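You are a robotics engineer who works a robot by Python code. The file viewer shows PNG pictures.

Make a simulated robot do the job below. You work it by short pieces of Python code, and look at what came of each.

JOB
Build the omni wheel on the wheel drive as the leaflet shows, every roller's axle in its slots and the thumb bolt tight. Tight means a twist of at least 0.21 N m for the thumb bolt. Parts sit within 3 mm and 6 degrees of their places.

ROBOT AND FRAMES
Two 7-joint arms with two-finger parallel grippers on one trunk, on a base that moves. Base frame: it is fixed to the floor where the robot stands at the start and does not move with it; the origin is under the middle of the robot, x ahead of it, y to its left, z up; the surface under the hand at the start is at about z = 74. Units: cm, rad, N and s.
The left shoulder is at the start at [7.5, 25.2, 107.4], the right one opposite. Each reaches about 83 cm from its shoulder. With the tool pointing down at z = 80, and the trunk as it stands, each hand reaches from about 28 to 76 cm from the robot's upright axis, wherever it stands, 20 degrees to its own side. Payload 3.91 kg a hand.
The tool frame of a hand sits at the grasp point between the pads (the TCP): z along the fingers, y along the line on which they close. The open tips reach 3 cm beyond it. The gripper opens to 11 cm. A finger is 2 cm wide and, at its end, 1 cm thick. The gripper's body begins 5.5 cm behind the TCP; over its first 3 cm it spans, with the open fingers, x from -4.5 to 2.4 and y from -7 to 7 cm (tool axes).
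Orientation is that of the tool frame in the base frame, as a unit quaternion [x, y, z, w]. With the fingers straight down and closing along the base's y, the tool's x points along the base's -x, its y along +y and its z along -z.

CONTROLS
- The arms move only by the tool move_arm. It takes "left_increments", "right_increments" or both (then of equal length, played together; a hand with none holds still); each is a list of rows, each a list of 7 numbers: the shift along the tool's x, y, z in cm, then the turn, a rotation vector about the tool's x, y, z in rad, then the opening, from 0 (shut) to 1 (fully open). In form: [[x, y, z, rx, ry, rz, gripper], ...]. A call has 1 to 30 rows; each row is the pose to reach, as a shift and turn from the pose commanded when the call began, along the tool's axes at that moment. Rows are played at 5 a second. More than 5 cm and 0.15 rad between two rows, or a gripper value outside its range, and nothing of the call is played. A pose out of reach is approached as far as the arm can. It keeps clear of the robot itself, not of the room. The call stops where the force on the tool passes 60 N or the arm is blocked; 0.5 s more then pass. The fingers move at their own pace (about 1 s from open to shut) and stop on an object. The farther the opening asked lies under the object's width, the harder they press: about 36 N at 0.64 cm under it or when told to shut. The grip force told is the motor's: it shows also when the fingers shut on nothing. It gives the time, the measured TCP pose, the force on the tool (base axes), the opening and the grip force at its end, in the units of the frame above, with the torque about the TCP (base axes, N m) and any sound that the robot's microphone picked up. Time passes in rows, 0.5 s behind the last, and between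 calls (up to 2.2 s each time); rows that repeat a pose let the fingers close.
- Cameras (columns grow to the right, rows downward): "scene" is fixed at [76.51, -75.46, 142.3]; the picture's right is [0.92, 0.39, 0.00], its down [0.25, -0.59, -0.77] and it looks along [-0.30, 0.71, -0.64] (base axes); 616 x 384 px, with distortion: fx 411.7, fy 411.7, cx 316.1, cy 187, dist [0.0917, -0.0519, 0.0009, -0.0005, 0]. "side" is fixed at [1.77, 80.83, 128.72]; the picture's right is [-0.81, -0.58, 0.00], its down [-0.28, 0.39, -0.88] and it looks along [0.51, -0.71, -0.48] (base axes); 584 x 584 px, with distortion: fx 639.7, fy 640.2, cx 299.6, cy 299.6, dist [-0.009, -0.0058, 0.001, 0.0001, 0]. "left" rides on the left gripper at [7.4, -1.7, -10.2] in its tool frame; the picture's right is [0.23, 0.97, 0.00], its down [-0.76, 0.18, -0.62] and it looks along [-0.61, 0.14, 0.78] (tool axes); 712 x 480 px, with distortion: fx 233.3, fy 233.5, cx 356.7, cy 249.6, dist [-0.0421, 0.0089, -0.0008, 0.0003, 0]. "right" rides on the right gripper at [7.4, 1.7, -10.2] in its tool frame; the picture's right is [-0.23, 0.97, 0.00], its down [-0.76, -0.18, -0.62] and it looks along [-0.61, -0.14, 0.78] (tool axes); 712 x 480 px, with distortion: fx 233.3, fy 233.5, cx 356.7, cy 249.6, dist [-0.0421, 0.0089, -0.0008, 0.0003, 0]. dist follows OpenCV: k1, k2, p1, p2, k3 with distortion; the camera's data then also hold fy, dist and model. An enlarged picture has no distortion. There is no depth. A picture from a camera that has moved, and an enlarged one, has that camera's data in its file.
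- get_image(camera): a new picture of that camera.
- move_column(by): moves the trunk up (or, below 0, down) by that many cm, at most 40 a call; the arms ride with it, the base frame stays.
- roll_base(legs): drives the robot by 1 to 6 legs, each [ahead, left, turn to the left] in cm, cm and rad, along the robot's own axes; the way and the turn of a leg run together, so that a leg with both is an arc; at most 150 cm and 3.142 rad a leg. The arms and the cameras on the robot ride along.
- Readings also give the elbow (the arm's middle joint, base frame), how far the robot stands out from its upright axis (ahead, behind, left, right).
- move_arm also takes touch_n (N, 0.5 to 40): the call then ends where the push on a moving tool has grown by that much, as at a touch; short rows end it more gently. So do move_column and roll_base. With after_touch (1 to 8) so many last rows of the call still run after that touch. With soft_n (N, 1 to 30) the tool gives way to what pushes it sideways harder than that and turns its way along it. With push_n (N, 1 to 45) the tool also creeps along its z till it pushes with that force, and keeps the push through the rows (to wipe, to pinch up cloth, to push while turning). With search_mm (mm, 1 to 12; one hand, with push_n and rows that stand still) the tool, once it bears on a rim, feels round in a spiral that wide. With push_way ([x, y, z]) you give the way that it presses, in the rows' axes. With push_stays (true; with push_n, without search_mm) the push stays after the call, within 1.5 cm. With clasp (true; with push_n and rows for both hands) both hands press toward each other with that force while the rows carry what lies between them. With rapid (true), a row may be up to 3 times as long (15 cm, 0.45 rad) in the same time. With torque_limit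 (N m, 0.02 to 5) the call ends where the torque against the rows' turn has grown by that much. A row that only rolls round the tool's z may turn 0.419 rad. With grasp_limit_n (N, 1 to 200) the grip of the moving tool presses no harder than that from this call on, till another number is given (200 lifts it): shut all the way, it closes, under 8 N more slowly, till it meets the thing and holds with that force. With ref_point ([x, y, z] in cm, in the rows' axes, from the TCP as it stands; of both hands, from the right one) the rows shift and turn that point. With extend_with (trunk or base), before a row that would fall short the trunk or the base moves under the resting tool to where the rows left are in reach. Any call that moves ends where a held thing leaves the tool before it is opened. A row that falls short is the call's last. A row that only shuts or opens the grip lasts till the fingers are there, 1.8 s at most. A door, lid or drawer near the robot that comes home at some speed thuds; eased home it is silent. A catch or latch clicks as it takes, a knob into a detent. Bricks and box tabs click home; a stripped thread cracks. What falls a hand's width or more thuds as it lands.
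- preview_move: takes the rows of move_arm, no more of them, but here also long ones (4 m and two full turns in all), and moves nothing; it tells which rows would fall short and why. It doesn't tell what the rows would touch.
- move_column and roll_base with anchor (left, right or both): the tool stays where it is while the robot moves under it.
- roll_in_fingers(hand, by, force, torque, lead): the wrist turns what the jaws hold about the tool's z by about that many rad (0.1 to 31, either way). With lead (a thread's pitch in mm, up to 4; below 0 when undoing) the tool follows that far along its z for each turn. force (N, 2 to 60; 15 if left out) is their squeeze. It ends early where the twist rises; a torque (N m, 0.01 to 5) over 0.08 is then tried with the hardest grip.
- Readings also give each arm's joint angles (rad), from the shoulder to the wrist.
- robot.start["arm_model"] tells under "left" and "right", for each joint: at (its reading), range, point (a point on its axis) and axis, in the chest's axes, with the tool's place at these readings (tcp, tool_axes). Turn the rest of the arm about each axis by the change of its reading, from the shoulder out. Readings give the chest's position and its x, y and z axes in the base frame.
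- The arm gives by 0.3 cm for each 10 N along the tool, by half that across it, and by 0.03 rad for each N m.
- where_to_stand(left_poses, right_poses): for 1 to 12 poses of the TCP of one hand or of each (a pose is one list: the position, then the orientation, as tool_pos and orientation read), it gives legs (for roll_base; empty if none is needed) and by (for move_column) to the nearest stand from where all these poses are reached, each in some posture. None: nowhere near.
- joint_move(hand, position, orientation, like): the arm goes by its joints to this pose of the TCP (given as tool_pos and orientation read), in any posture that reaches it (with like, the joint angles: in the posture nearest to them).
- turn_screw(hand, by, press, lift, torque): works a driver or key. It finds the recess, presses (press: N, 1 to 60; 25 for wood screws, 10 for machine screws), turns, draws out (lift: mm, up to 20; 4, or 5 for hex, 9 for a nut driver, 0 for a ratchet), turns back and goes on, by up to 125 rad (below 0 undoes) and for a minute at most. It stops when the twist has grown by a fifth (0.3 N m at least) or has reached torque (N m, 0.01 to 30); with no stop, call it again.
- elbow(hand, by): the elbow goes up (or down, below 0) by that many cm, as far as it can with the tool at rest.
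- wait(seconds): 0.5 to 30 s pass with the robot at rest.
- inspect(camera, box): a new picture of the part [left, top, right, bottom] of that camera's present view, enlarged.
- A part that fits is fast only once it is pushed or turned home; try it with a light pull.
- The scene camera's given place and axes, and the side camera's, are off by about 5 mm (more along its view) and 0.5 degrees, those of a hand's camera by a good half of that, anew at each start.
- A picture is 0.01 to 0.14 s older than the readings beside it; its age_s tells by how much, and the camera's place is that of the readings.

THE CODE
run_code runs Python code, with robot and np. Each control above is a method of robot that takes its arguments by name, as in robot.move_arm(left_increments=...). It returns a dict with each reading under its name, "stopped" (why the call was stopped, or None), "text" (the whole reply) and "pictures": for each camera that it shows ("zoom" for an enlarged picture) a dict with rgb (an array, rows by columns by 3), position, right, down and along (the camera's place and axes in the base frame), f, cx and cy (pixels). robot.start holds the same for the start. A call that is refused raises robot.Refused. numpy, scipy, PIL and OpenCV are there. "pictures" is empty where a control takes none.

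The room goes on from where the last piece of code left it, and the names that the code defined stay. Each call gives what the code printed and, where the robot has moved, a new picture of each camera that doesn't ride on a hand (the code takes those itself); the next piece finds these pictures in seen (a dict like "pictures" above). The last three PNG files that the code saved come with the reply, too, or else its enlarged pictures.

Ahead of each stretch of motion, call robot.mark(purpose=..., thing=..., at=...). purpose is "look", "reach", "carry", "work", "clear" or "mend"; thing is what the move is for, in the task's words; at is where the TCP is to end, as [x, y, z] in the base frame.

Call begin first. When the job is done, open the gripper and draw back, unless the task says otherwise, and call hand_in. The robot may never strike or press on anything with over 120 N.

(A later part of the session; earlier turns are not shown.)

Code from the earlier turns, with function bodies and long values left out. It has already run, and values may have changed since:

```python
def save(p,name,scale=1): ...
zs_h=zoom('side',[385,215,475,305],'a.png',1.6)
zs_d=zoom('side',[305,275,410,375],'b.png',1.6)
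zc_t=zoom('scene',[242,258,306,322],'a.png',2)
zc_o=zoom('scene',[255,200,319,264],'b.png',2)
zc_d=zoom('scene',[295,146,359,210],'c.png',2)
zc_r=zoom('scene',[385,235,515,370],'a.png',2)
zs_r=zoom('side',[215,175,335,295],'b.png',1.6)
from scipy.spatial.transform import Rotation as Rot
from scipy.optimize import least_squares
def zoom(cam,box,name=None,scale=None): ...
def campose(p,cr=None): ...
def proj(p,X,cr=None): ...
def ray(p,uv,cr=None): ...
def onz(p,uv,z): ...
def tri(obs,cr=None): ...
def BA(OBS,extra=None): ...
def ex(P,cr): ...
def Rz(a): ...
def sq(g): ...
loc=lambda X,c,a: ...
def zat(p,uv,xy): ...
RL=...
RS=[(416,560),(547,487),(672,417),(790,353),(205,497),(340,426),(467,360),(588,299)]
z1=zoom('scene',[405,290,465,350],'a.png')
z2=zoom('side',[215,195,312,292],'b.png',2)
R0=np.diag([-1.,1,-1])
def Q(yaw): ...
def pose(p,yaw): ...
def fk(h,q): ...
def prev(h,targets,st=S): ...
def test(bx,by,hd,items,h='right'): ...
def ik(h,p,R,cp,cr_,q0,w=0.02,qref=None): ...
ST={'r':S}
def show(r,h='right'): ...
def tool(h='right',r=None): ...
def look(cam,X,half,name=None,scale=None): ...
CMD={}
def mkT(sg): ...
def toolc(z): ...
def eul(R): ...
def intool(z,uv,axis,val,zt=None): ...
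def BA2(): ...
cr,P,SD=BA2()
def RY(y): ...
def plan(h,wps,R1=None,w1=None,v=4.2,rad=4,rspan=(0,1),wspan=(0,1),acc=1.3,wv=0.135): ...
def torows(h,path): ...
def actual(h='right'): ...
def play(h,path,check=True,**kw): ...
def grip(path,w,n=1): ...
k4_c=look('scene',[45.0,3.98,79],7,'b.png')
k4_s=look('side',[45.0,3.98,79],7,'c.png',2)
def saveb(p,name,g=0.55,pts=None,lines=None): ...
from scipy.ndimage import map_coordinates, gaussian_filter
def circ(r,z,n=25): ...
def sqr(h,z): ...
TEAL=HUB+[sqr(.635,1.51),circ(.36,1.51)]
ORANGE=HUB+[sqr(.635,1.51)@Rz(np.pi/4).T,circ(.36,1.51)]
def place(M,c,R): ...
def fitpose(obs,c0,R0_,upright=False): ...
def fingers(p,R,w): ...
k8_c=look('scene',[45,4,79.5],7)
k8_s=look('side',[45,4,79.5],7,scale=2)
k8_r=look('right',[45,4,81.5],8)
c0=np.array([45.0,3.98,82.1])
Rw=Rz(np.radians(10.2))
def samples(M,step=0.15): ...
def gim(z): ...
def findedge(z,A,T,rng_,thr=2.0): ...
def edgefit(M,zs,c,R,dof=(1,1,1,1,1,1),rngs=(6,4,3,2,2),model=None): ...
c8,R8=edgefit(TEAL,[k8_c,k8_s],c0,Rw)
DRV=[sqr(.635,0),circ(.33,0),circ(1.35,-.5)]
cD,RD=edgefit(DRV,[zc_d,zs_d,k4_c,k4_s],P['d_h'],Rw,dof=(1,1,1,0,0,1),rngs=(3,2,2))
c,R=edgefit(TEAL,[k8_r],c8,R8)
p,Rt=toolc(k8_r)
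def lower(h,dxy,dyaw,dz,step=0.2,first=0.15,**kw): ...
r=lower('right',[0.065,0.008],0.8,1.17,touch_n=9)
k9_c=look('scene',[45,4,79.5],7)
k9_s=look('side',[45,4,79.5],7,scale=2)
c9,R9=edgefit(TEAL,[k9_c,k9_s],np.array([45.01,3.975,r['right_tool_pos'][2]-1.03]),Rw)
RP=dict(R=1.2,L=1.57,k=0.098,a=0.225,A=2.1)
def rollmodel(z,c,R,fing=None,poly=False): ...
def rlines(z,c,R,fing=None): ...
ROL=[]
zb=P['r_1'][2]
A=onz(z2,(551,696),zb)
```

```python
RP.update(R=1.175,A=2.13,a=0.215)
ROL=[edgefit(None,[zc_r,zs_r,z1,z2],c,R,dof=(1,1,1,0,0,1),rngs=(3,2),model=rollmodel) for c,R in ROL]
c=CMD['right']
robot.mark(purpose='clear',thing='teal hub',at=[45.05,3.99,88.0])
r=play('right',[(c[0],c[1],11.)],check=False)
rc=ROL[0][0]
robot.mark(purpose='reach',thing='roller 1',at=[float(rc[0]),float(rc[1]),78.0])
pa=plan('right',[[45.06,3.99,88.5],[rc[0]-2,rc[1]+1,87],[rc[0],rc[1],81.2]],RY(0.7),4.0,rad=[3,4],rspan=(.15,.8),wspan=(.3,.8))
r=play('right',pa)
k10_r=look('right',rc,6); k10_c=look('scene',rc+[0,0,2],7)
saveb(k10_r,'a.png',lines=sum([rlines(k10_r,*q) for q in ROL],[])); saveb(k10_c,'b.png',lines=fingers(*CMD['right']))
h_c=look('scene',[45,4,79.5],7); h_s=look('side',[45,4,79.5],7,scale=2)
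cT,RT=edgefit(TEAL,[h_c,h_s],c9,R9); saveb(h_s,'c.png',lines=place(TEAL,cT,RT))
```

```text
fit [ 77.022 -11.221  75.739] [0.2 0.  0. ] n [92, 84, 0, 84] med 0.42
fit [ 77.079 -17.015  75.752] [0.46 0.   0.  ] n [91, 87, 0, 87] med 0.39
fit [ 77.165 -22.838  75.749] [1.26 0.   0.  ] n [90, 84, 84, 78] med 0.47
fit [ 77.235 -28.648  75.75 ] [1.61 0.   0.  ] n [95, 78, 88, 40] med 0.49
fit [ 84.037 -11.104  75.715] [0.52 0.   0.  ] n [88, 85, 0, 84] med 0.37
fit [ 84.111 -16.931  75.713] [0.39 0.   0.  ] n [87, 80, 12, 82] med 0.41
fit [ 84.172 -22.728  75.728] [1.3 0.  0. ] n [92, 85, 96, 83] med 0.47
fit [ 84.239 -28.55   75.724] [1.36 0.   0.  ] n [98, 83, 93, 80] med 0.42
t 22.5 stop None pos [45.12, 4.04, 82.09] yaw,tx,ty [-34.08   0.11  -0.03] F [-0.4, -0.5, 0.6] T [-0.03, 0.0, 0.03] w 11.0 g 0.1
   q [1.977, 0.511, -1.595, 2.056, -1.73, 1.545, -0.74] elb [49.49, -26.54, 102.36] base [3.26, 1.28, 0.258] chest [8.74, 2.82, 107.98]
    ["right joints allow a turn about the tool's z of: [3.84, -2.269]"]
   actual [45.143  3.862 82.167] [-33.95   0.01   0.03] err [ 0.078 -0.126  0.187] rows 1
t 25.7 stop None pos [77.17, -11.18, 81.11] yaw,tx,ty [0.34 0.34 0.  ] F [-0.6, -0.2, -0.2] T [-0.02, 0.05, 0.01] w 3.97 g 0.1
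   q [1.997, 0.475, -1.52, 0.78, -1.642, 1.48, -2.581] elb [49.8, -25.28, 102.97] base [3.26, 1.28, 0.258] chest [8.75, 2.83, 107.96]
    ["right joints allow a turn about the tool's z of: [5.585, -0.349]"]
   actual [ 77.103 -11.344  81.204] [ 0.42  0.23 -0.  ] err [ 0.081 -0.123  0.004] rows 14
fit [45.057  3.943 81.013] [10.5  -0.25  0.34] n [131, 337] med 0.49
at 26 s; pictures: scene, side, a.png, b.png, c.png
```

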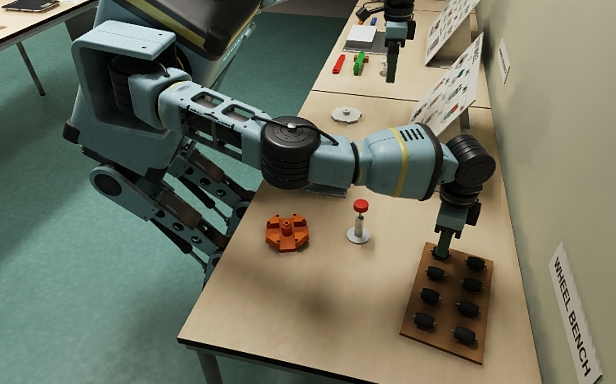

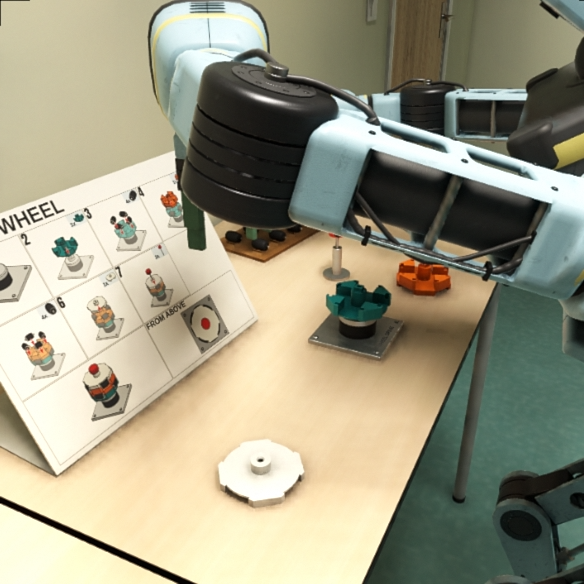

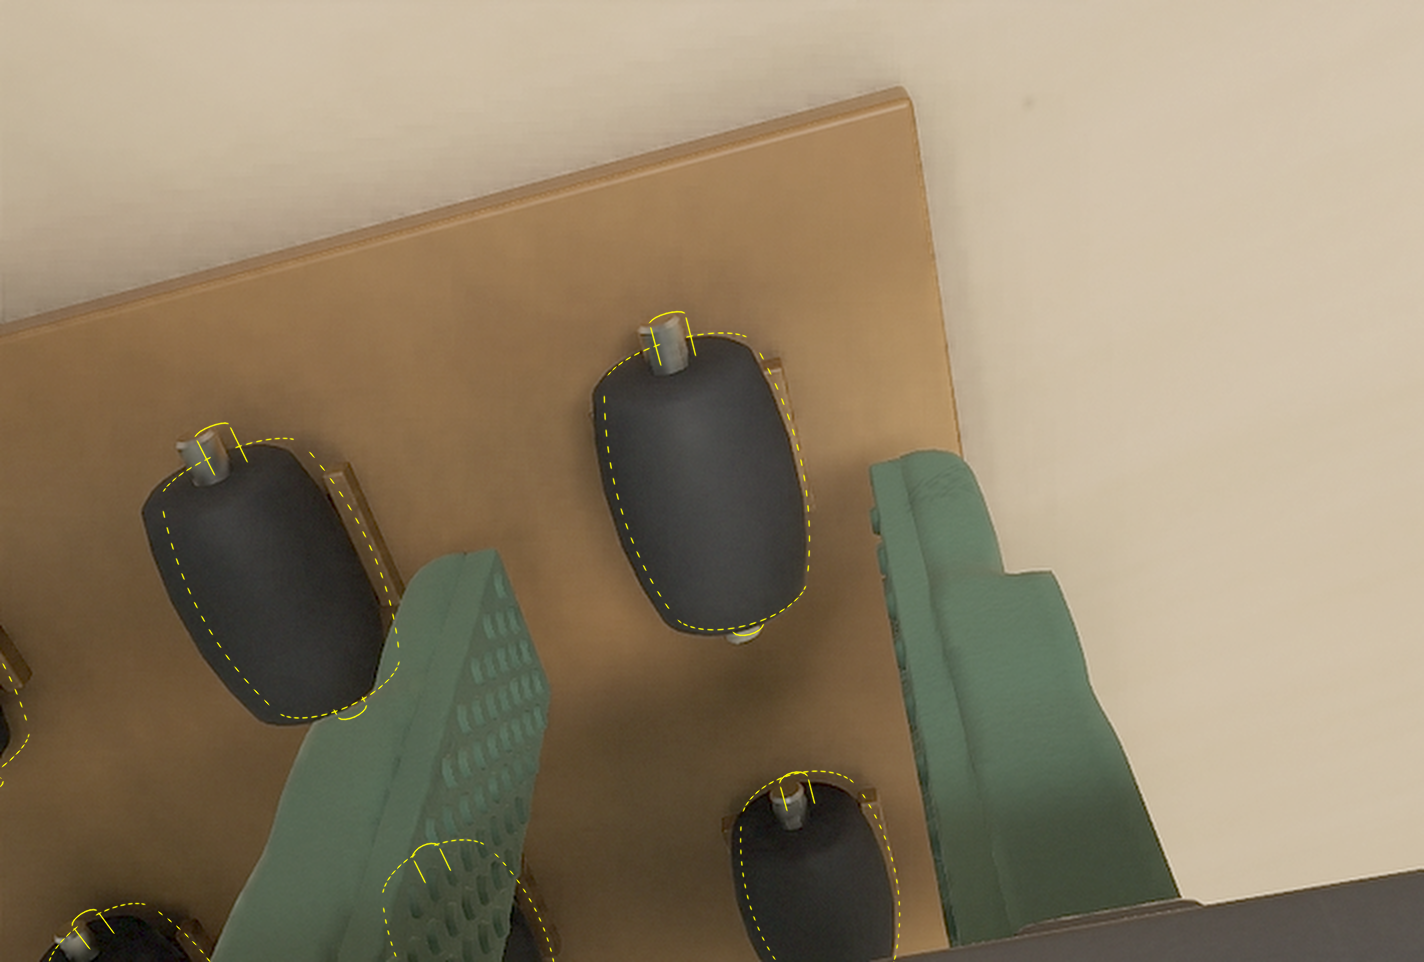

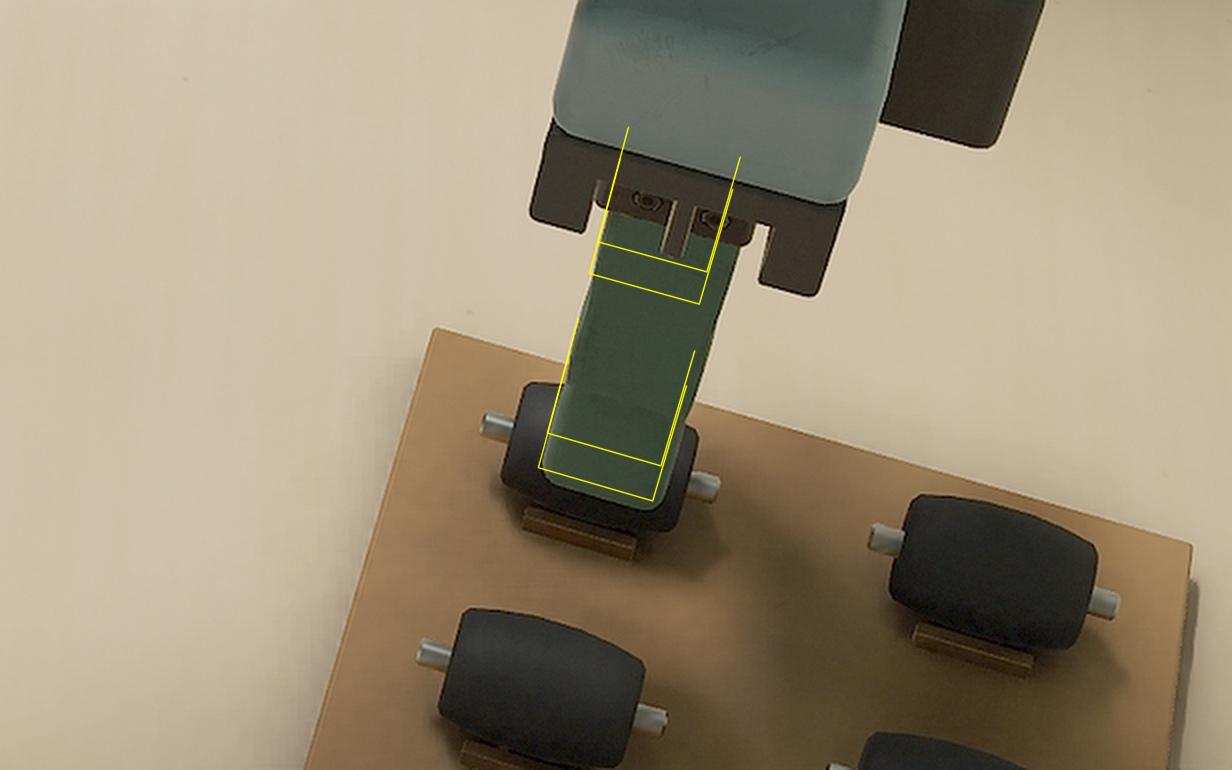

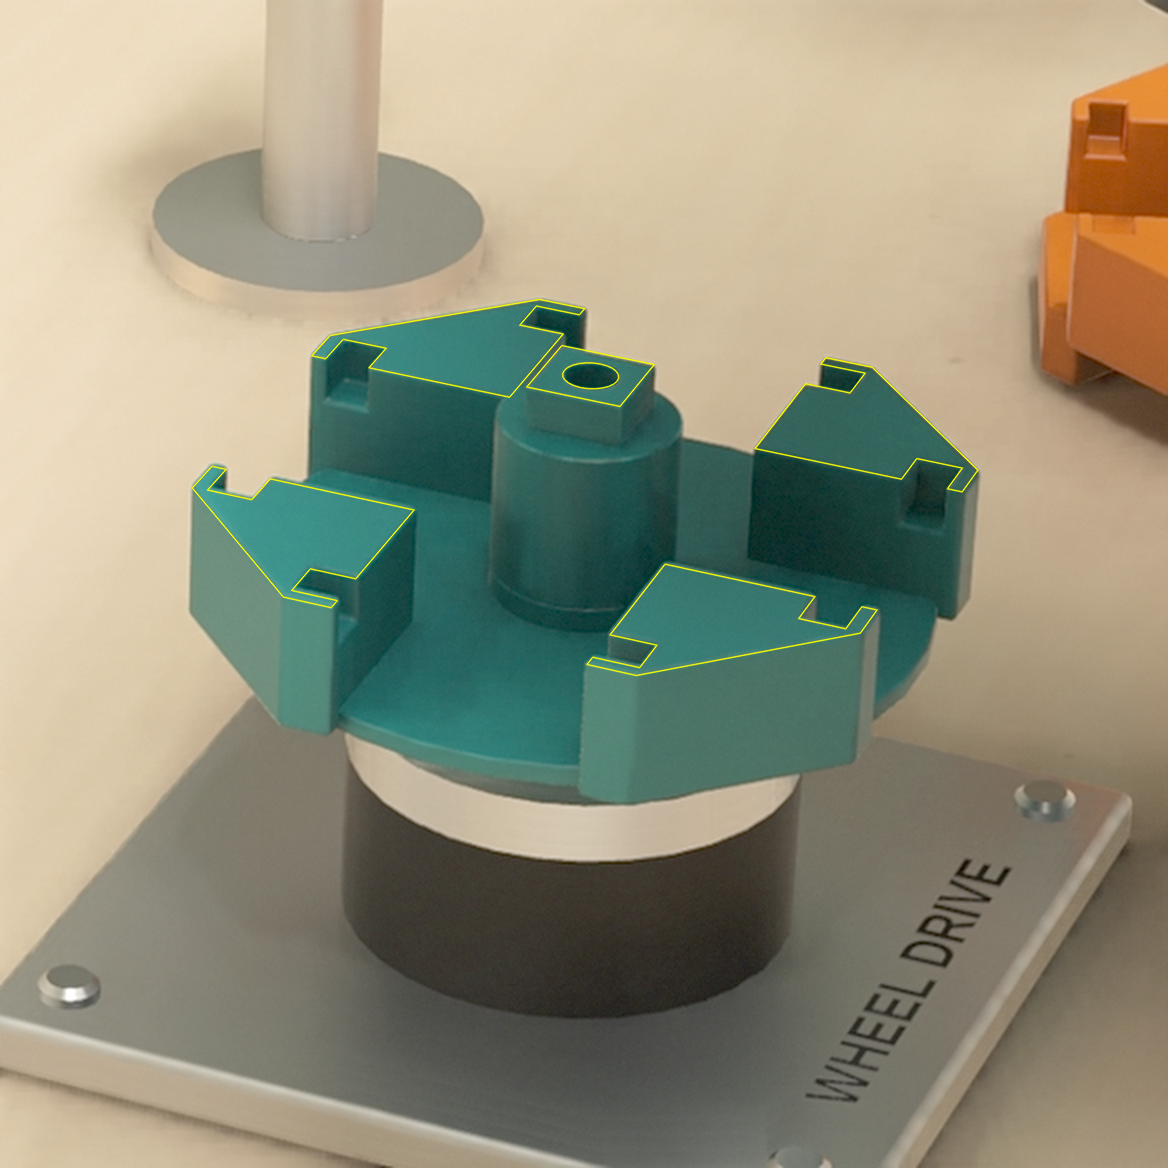

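```python
cT,RT=np.array([45.03,3.978,81.06]),Rz(np.radians(10.4))
left_rol=list(range(8))
def locate_board(z):
    c0=ROL[0][0]
    def model(z,c,R):
        A=[];T=[]
        for i in left_rol:
            a,t=rollmodel(z,ROL[i][0]+c-c0,Rz(.012)); A.append(a@Rz(.012).T+ROL[i][0]-c0); T.append(t@Rz(.012).T)
        return np.vstack(A),np.vstack(T)
    c,R=edgefit(None,[z],c0,np.eye(3),dof=(1,1,1,0,0,0),rngs=(12,8,5,3,3),model=model)
    return toolc(z)[0]-(c-c0),c-c0
pt,d=locate_board(k10_r); print(pt,pt-CMD['right'][0])
saveb(k10_r,'a.png',lines=sum([rlines(k10_r,q[0]+d,Rz(.012)) for q in ROL],[]))
saveb(k10_c,'b.png',lines=fingers(pt,*CMD['right'][1:]))
```

```text
fit [ 76.918 -11.302  76.084] [0. 0. 0.] n [280] med 0.74
[ 77.207 -11.264  80.859] [ 0.185 -0.043 -0.341]
at 26 s; pictures: a.png, b.png
```

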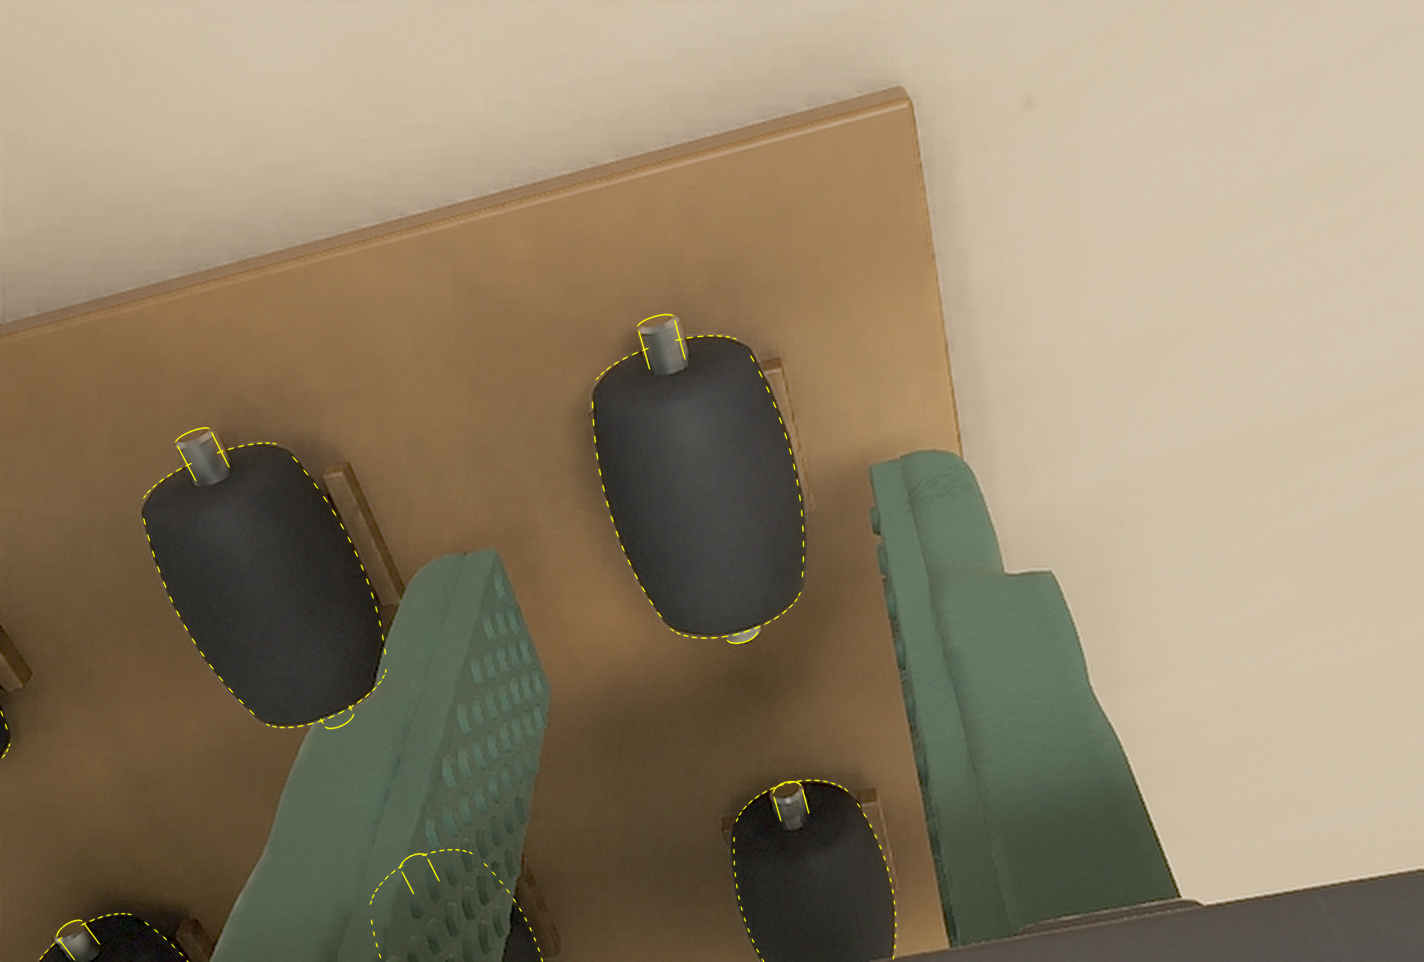

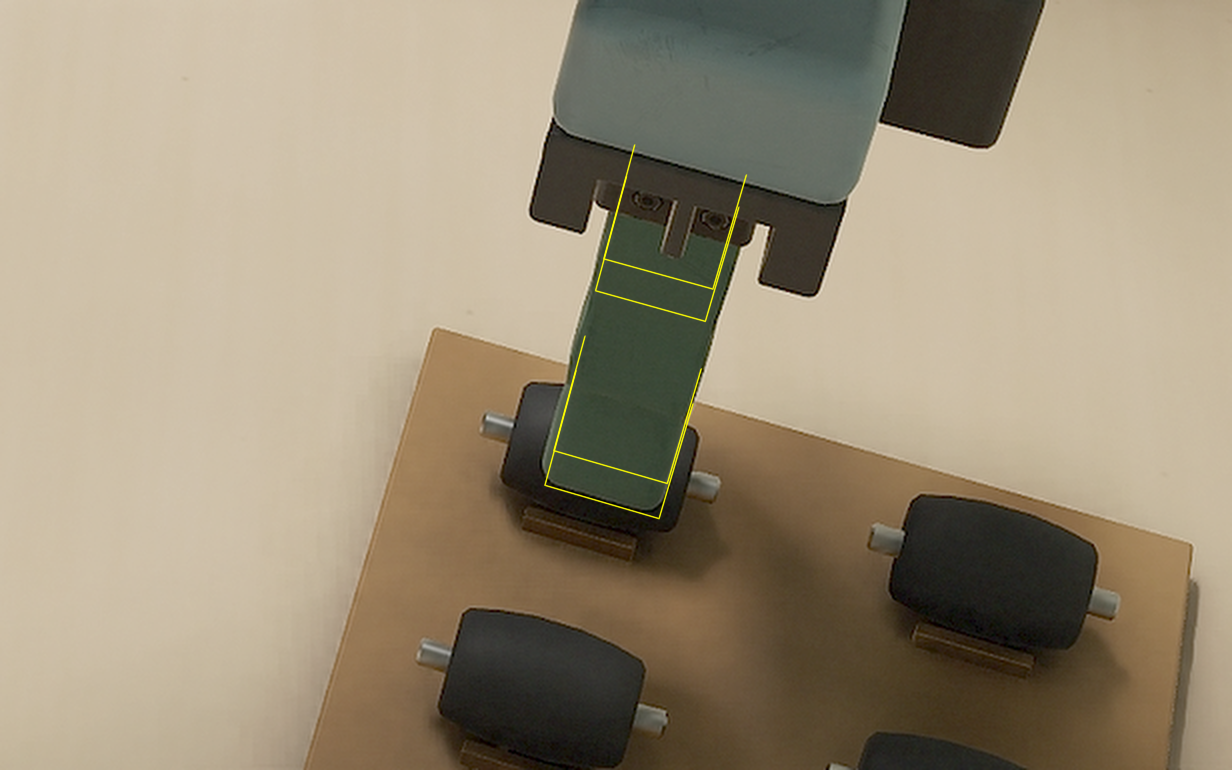

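```python
OFFB=np.array([0.16,-0.04,-0.22])
pa=plan('right',[rc+[0,0,2.3]-OFFB],RY(1.0),v=1.4,acc=.7)
r=play('right',grip(grip(pa,4.0),0.0),grasp_limit_n=18)
def inhand(name=None,g=None):
    p,R=CMD['right'][:2]; z=look('right',p+R@[0,0,2.3],4.5); p,R=toolc(z); w=ST['r']['right_gripper_width']
    mod=lambda z,c,R:rollmodel(z,c,R,w)
    c,Rr=edgefit(None,[z],p+R@[0,0,2.3],R@R0,dof=(1,1,0,0,0,1),rngs=(12,8,5,3),model=mod)
    print('in tool (z fixed)',R.T@(c-p),Rot.from_matrix((R@R0).T@Rr).as_euler('zxy',degrees=True))
    c2,Rr2=edgefit(None,[z],c,Rr,dof=(1,1,1,0,0,1),rngs=(4,3),model=mod)
    print('in tool (z free)',R.T@(c2-p))
    if name: saveb(z,name,lines=rlines(z,c,Rr,w))
    return R.T@(c-p),z
ih,z=inhand('a.png')
k11_c=look('scene',rc+[0,0,2],7); saveb(k11_c,'b.png',lines=rlines(k11_c,rc,Rz(.012)))
```

```text
t 28.0 stop None pos [77.0, -11.25, 78.13] yaw,tx,ty [ 0.8   0.23 -0.11] F [1.0, -0.1, -0.6] T [0.02, 0.01, -0.04] w 2.47 g 17.0
   q [1.95, 0.463, -1.525, 0.759, -1.653, 1.429, -2.595] elb [49.64, -24.97, 101.68] base [3.26, 1.28, 0.258] chest [8.74, 2.82, 107.96]
    ["right joints allow a turn about the tool's z of: [5.585, -0.349]"]
   actual [ 76.956 -11.342  78.064] [ 0.82  0.18 -0.07] err [ 0.093 -0.161 -0.195] rows 7
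fit [ 77.051 -11.37   75.764] [ 0.63  0.18 -0.07] n [61] med 0.38
in tool (z fixed) [-0.092 -0.037  2.3  ] [-0.184 -0.    -0.001]
fit [ 77.022 -11.357  75.812] [ 0.52  0.18 -0.07] n [63] med 0.46
in tool (z free) [-0.063 -0.023  2.252]
at 28 s; pictures: scene, side, a.png, b.png
```

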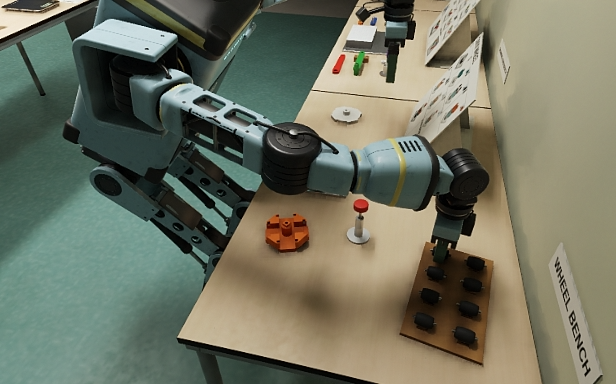

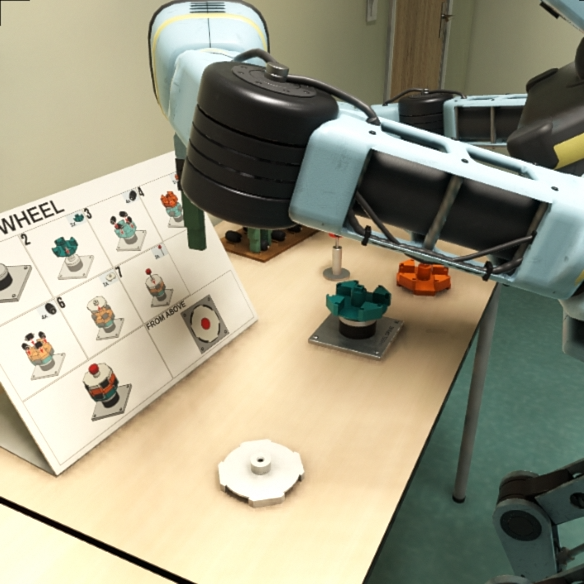

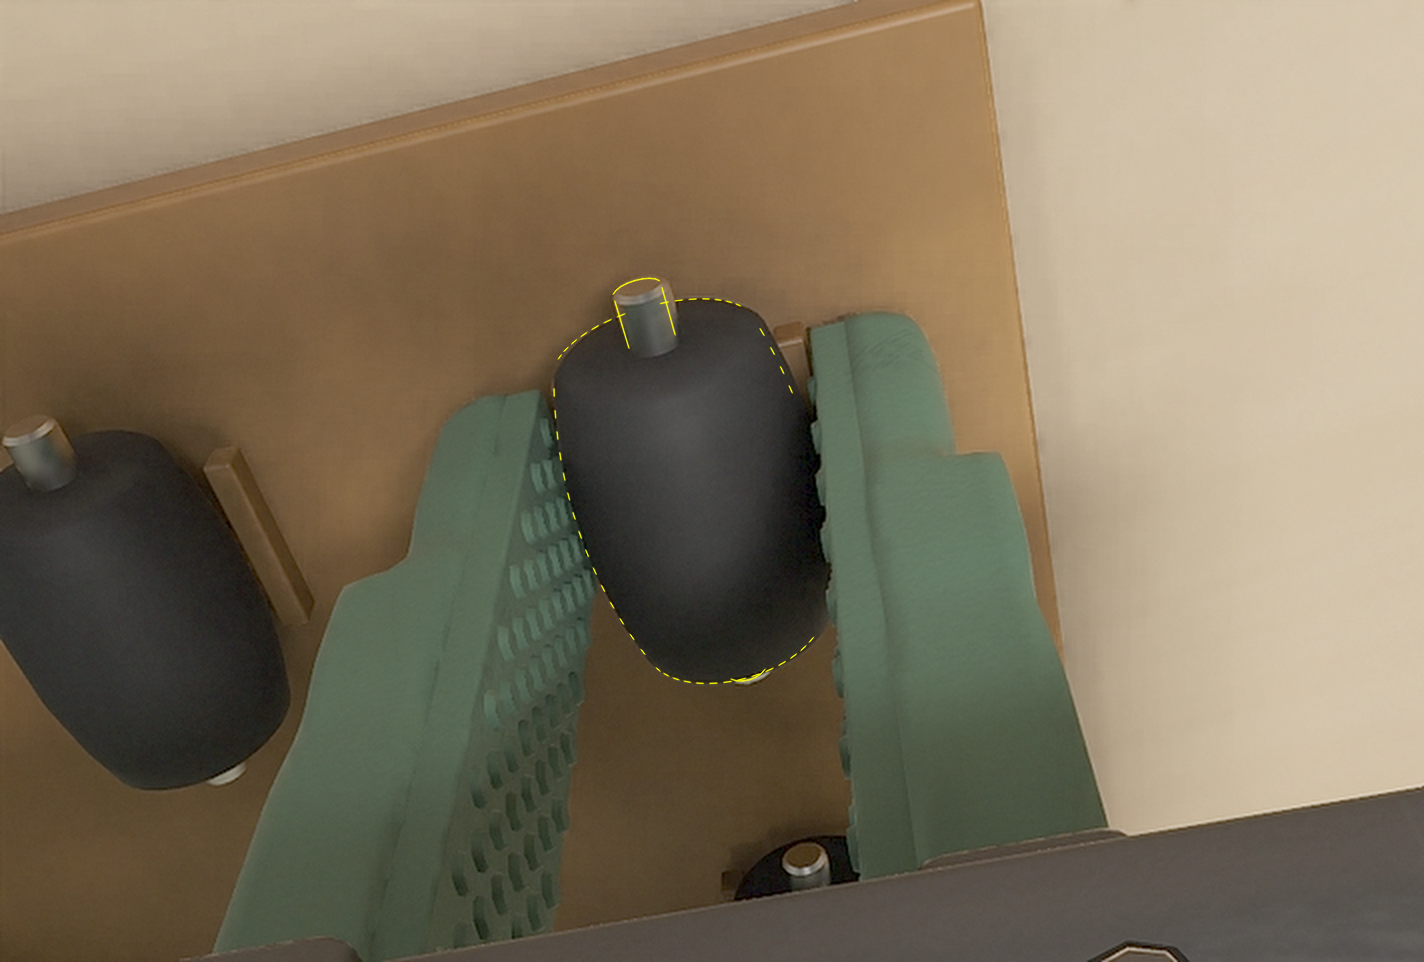

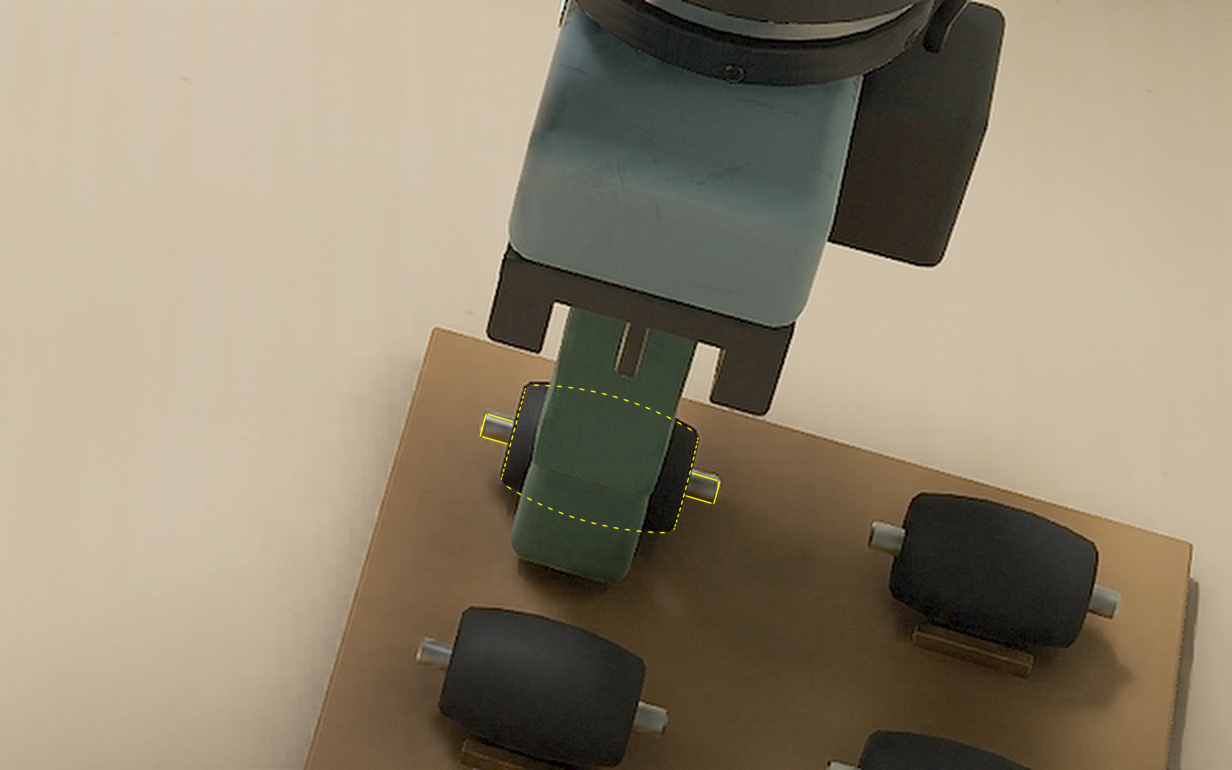

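```python
RP.update(R=1.19,a=0.235)
OFFD=np.array([-0.04,-0.03,-0.14])
def slot(c,R,k): return c+R@Rz(np.radians(k))@[4.02,0,0]
def carry(n,c,R,k,yaw,ih,zc=89):
    s=slot(c,R,k); R1=RY(yaw); tgt=s+[0,0,1.3]-R1@ih-OFFD; p0=CMD['right'][0]
    robot.mark(purpose='carry',thing='roller %d'%n,at=[float(v) for v in s+[0,0,1.9]])
    pa=plan('right',[[p0[0],p0[1],zc-1],[tgt[0],tgt[1],max(zc,tgt[2]+4)],tgt],R1,rad=[7.5,3],rspan=(.1,.85),v=4.0,acc=1.1)
    r=play('right',pa); assert r['stopped'] is None; return r
def measure(M,c,R,k,ih,dz=1.3):
    s=slot(c,R,k); w=ST['r']['right_gripper_width']; mod=lambda z,c,R:rollmodel(z,c,R,w)
    zr=look('right',(s+c)/2+[0,0,.5],6); zs=look('side',(s+c)/2,7,scale=2); zc=look('scene',(s+c)/2,7)
    p,Rt=toolc(zr)
    ch_,Rh_=edgefit(M,[zr],c+(p-CMD['right'][0]-OFFD),R,dof=(1,1,1,0,0,1),rngs=(10,7,5,3,2))
    cr_,Rr_=edgefit(None,[zr],p+Rt@ih,Rt@R0,dof=(1,1,0,0,0,1),rngs=(6,4,3),model=mod)
    e1=cr_-slot(ch_,Rh_,k); y1=(Rot.from_matrix(Rh_.T@Rr_).as_euler('zxy',degrees=True)[0]+45)%90-45
    cf,Rf=edgefit(None,[zs,zc],s+e1,Rt@R0,dof=(1,1,1,0,0,0),rngs=(5,3,2),model=mod)
    print('in tool',Rt.T@(cr_-p),'tool offset',p-(ch_-c)-CMD['right'][0])
    print('HAND err',e1,'yaw',round(y1,2),' FIXED err',cf-s)
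    saveb(zr,'a.png',lines=place(M,ch_,Rh_)+rlines(zr,cr_,Rr_,w)); saveb(zs,'b.png',lines=rlines(zs,s+e1,Rr_,w)); saveb(zc,'c.png',lines=rlines(zc,s+e1,Rr_,w))
    return e1,y1,cf-s
ih=np.array([-0.075,-0.03,2.27])
r=carry(1,cT,RT,90,10.6,ih,zc=88)
e1,y1,e2=measure(TEAL,cT,RT,90,ih)
```

```text
t 31.6 stop None pos [44.46, 8.18, 84.69] yaw,tx,ty [10.21 -0.12  0.1 ] F [0.3, -0.7, 0.6] T [-0.05, 0.02, 0.01] w 2.24 g 19.0
   q [2.026, 0.384, -1.567, 1.976, -1.667, 1.576, -1.47] elb [49.97, -22.0, 103.9] base [3.26, 1.28, 0.258] chest [8.74, 2.82, 108.0]
    ["right joints allow a turn about the tool's z of: [4.538, -1.396]"]
   actual [44.345  8.09  84.699] [10.21  0.01  0.24] err [ 0.08   0.113 -0.071] rows 16
fit [45.112  3.965 81.1  ] [10.4  0.   0. ] n [294] med 0.5
fit [44.377  8.105 82.428] [9.75 0.01 0.24] n [57] med 0.65
fit [44.322  8.087 82.347] [10.21  0.01  0.24] n [46, 59] med 0.48
in tool [-0.044  0.006  2.27 ] tool offset [-0.002  0.126 -0.111]
HAND err [-0.009  0.186  1.328] yaw -0.65  FIXED err [0.017 0.155 1.287]
at 32 s; pictures: scene, side, a.png, b.png, c.png
```

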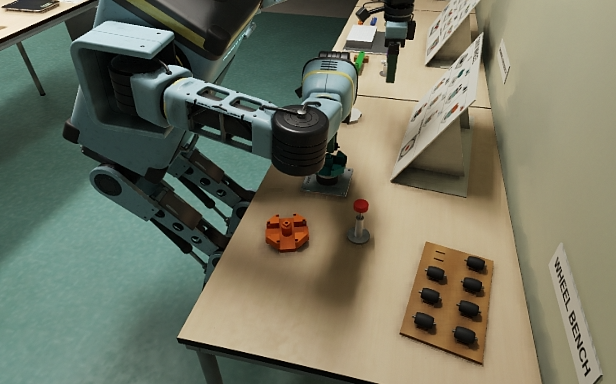

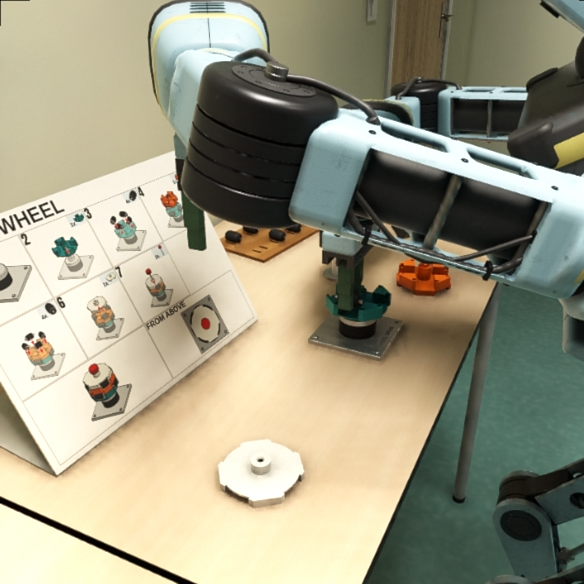

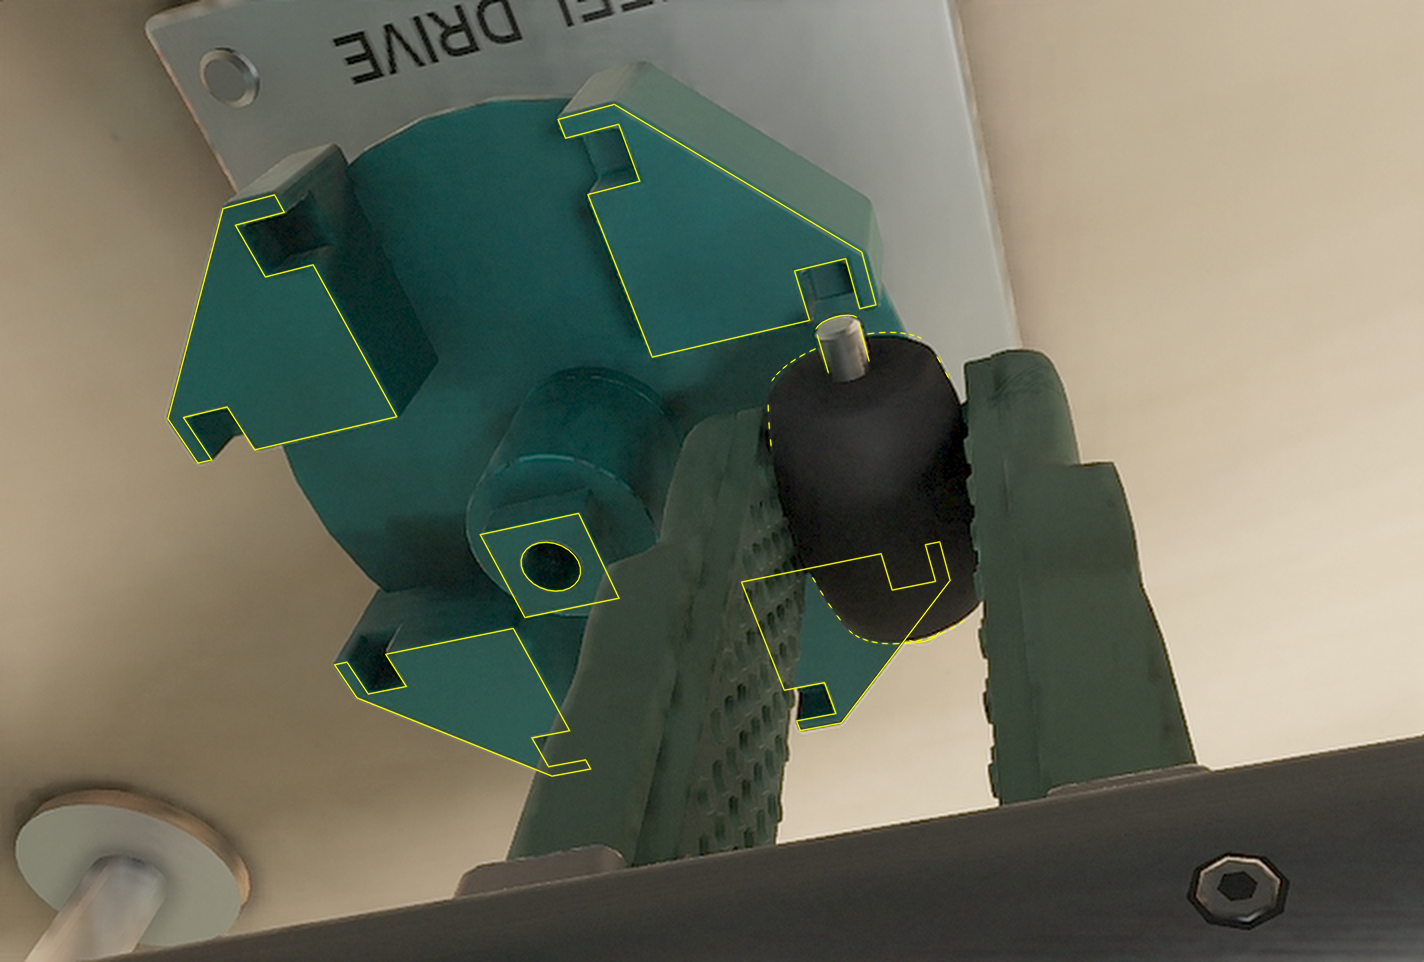

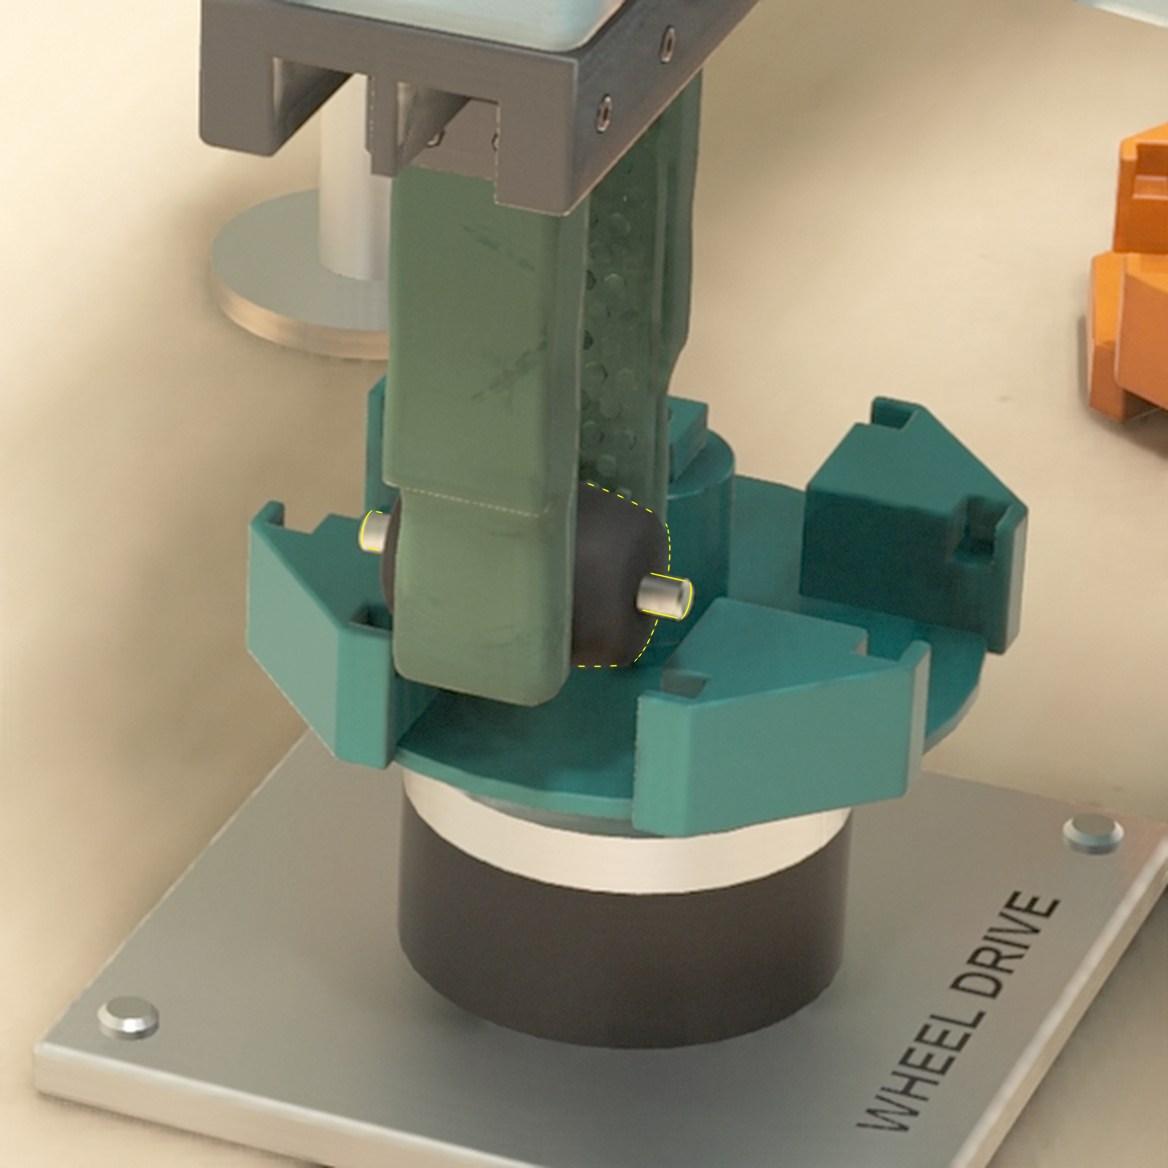

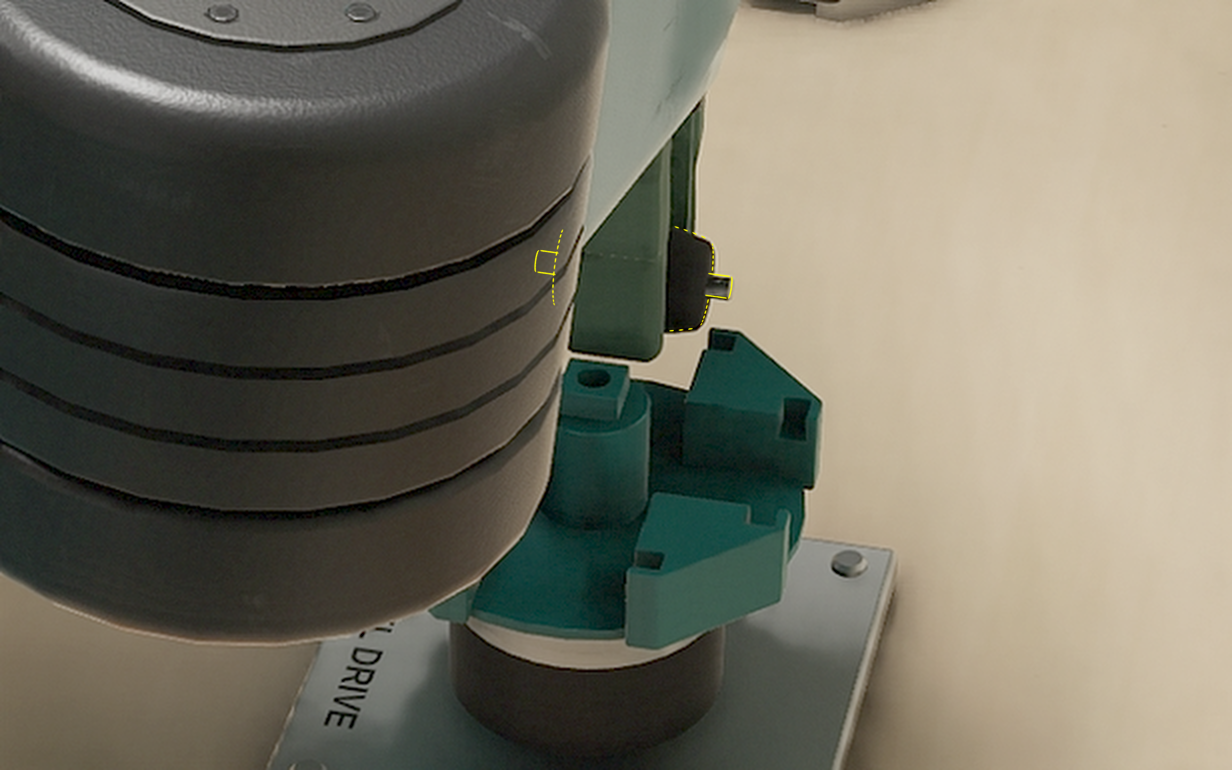

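```python
def shift(h,d,dyaw=0,n=3,**kw):
    p0,Rc,w=CMD[h]; d=np.array(d,float); R1=Rz(np.radians(dyaw))@Rc
    return play(h,[(p0+d*[1,1,(i+1)/n],R1,w) for i in range(n)],**kw)
r=shift('right',[0,-0.15,-0.92],0.3)
e1,y1,e2=measure(TEAL,cT,RT,90,ih)
```

```text
t 32.5 stop None pos [44.43, 7.81, 83.81] yaw,tx,ty [10.78 -0.01  0.11] F [-0.2, 0.4, -0.1] T [0.0, 0.0, 0.02] w 2.24 g 18.7
   q [2.012, 0.391, -1.58, 1.979, -1.684, 1.566, -1.48] elb [50.18, -22.64, 103.21] base [3.26, 1.28, 0.258] chest [8.74, 2.81, 108.0]
    ["right joints allow a turn about the tool's z of: [4.538, -1.396]"]
   actual [44.393  7.885 83.919] [10.79 -0.01  0.16] err [0.128 0.057 0.069] rows 3
fit [45.174  4.007 81.231] [10.46  0.    0.  ] n [281] med 0.44
fit [44.422  7.898 81.649] [10.21 -0.    0.16] n [56] med 0.61
fit [44.343  7.812 81.465] [10.79 -0.01  0.16] n [39, 51] med 0.29
in tool [-0.037  0.007  2.27 ] tool offset [-0.016  0.029 -0.102]
HAND err [-0.022 -0.061  0.418] yaw -0.25  FIXED err [ 0.039 -0.12   0.405]
at 33 s; pictures: scene, side, a.png, b.png, c.png
```

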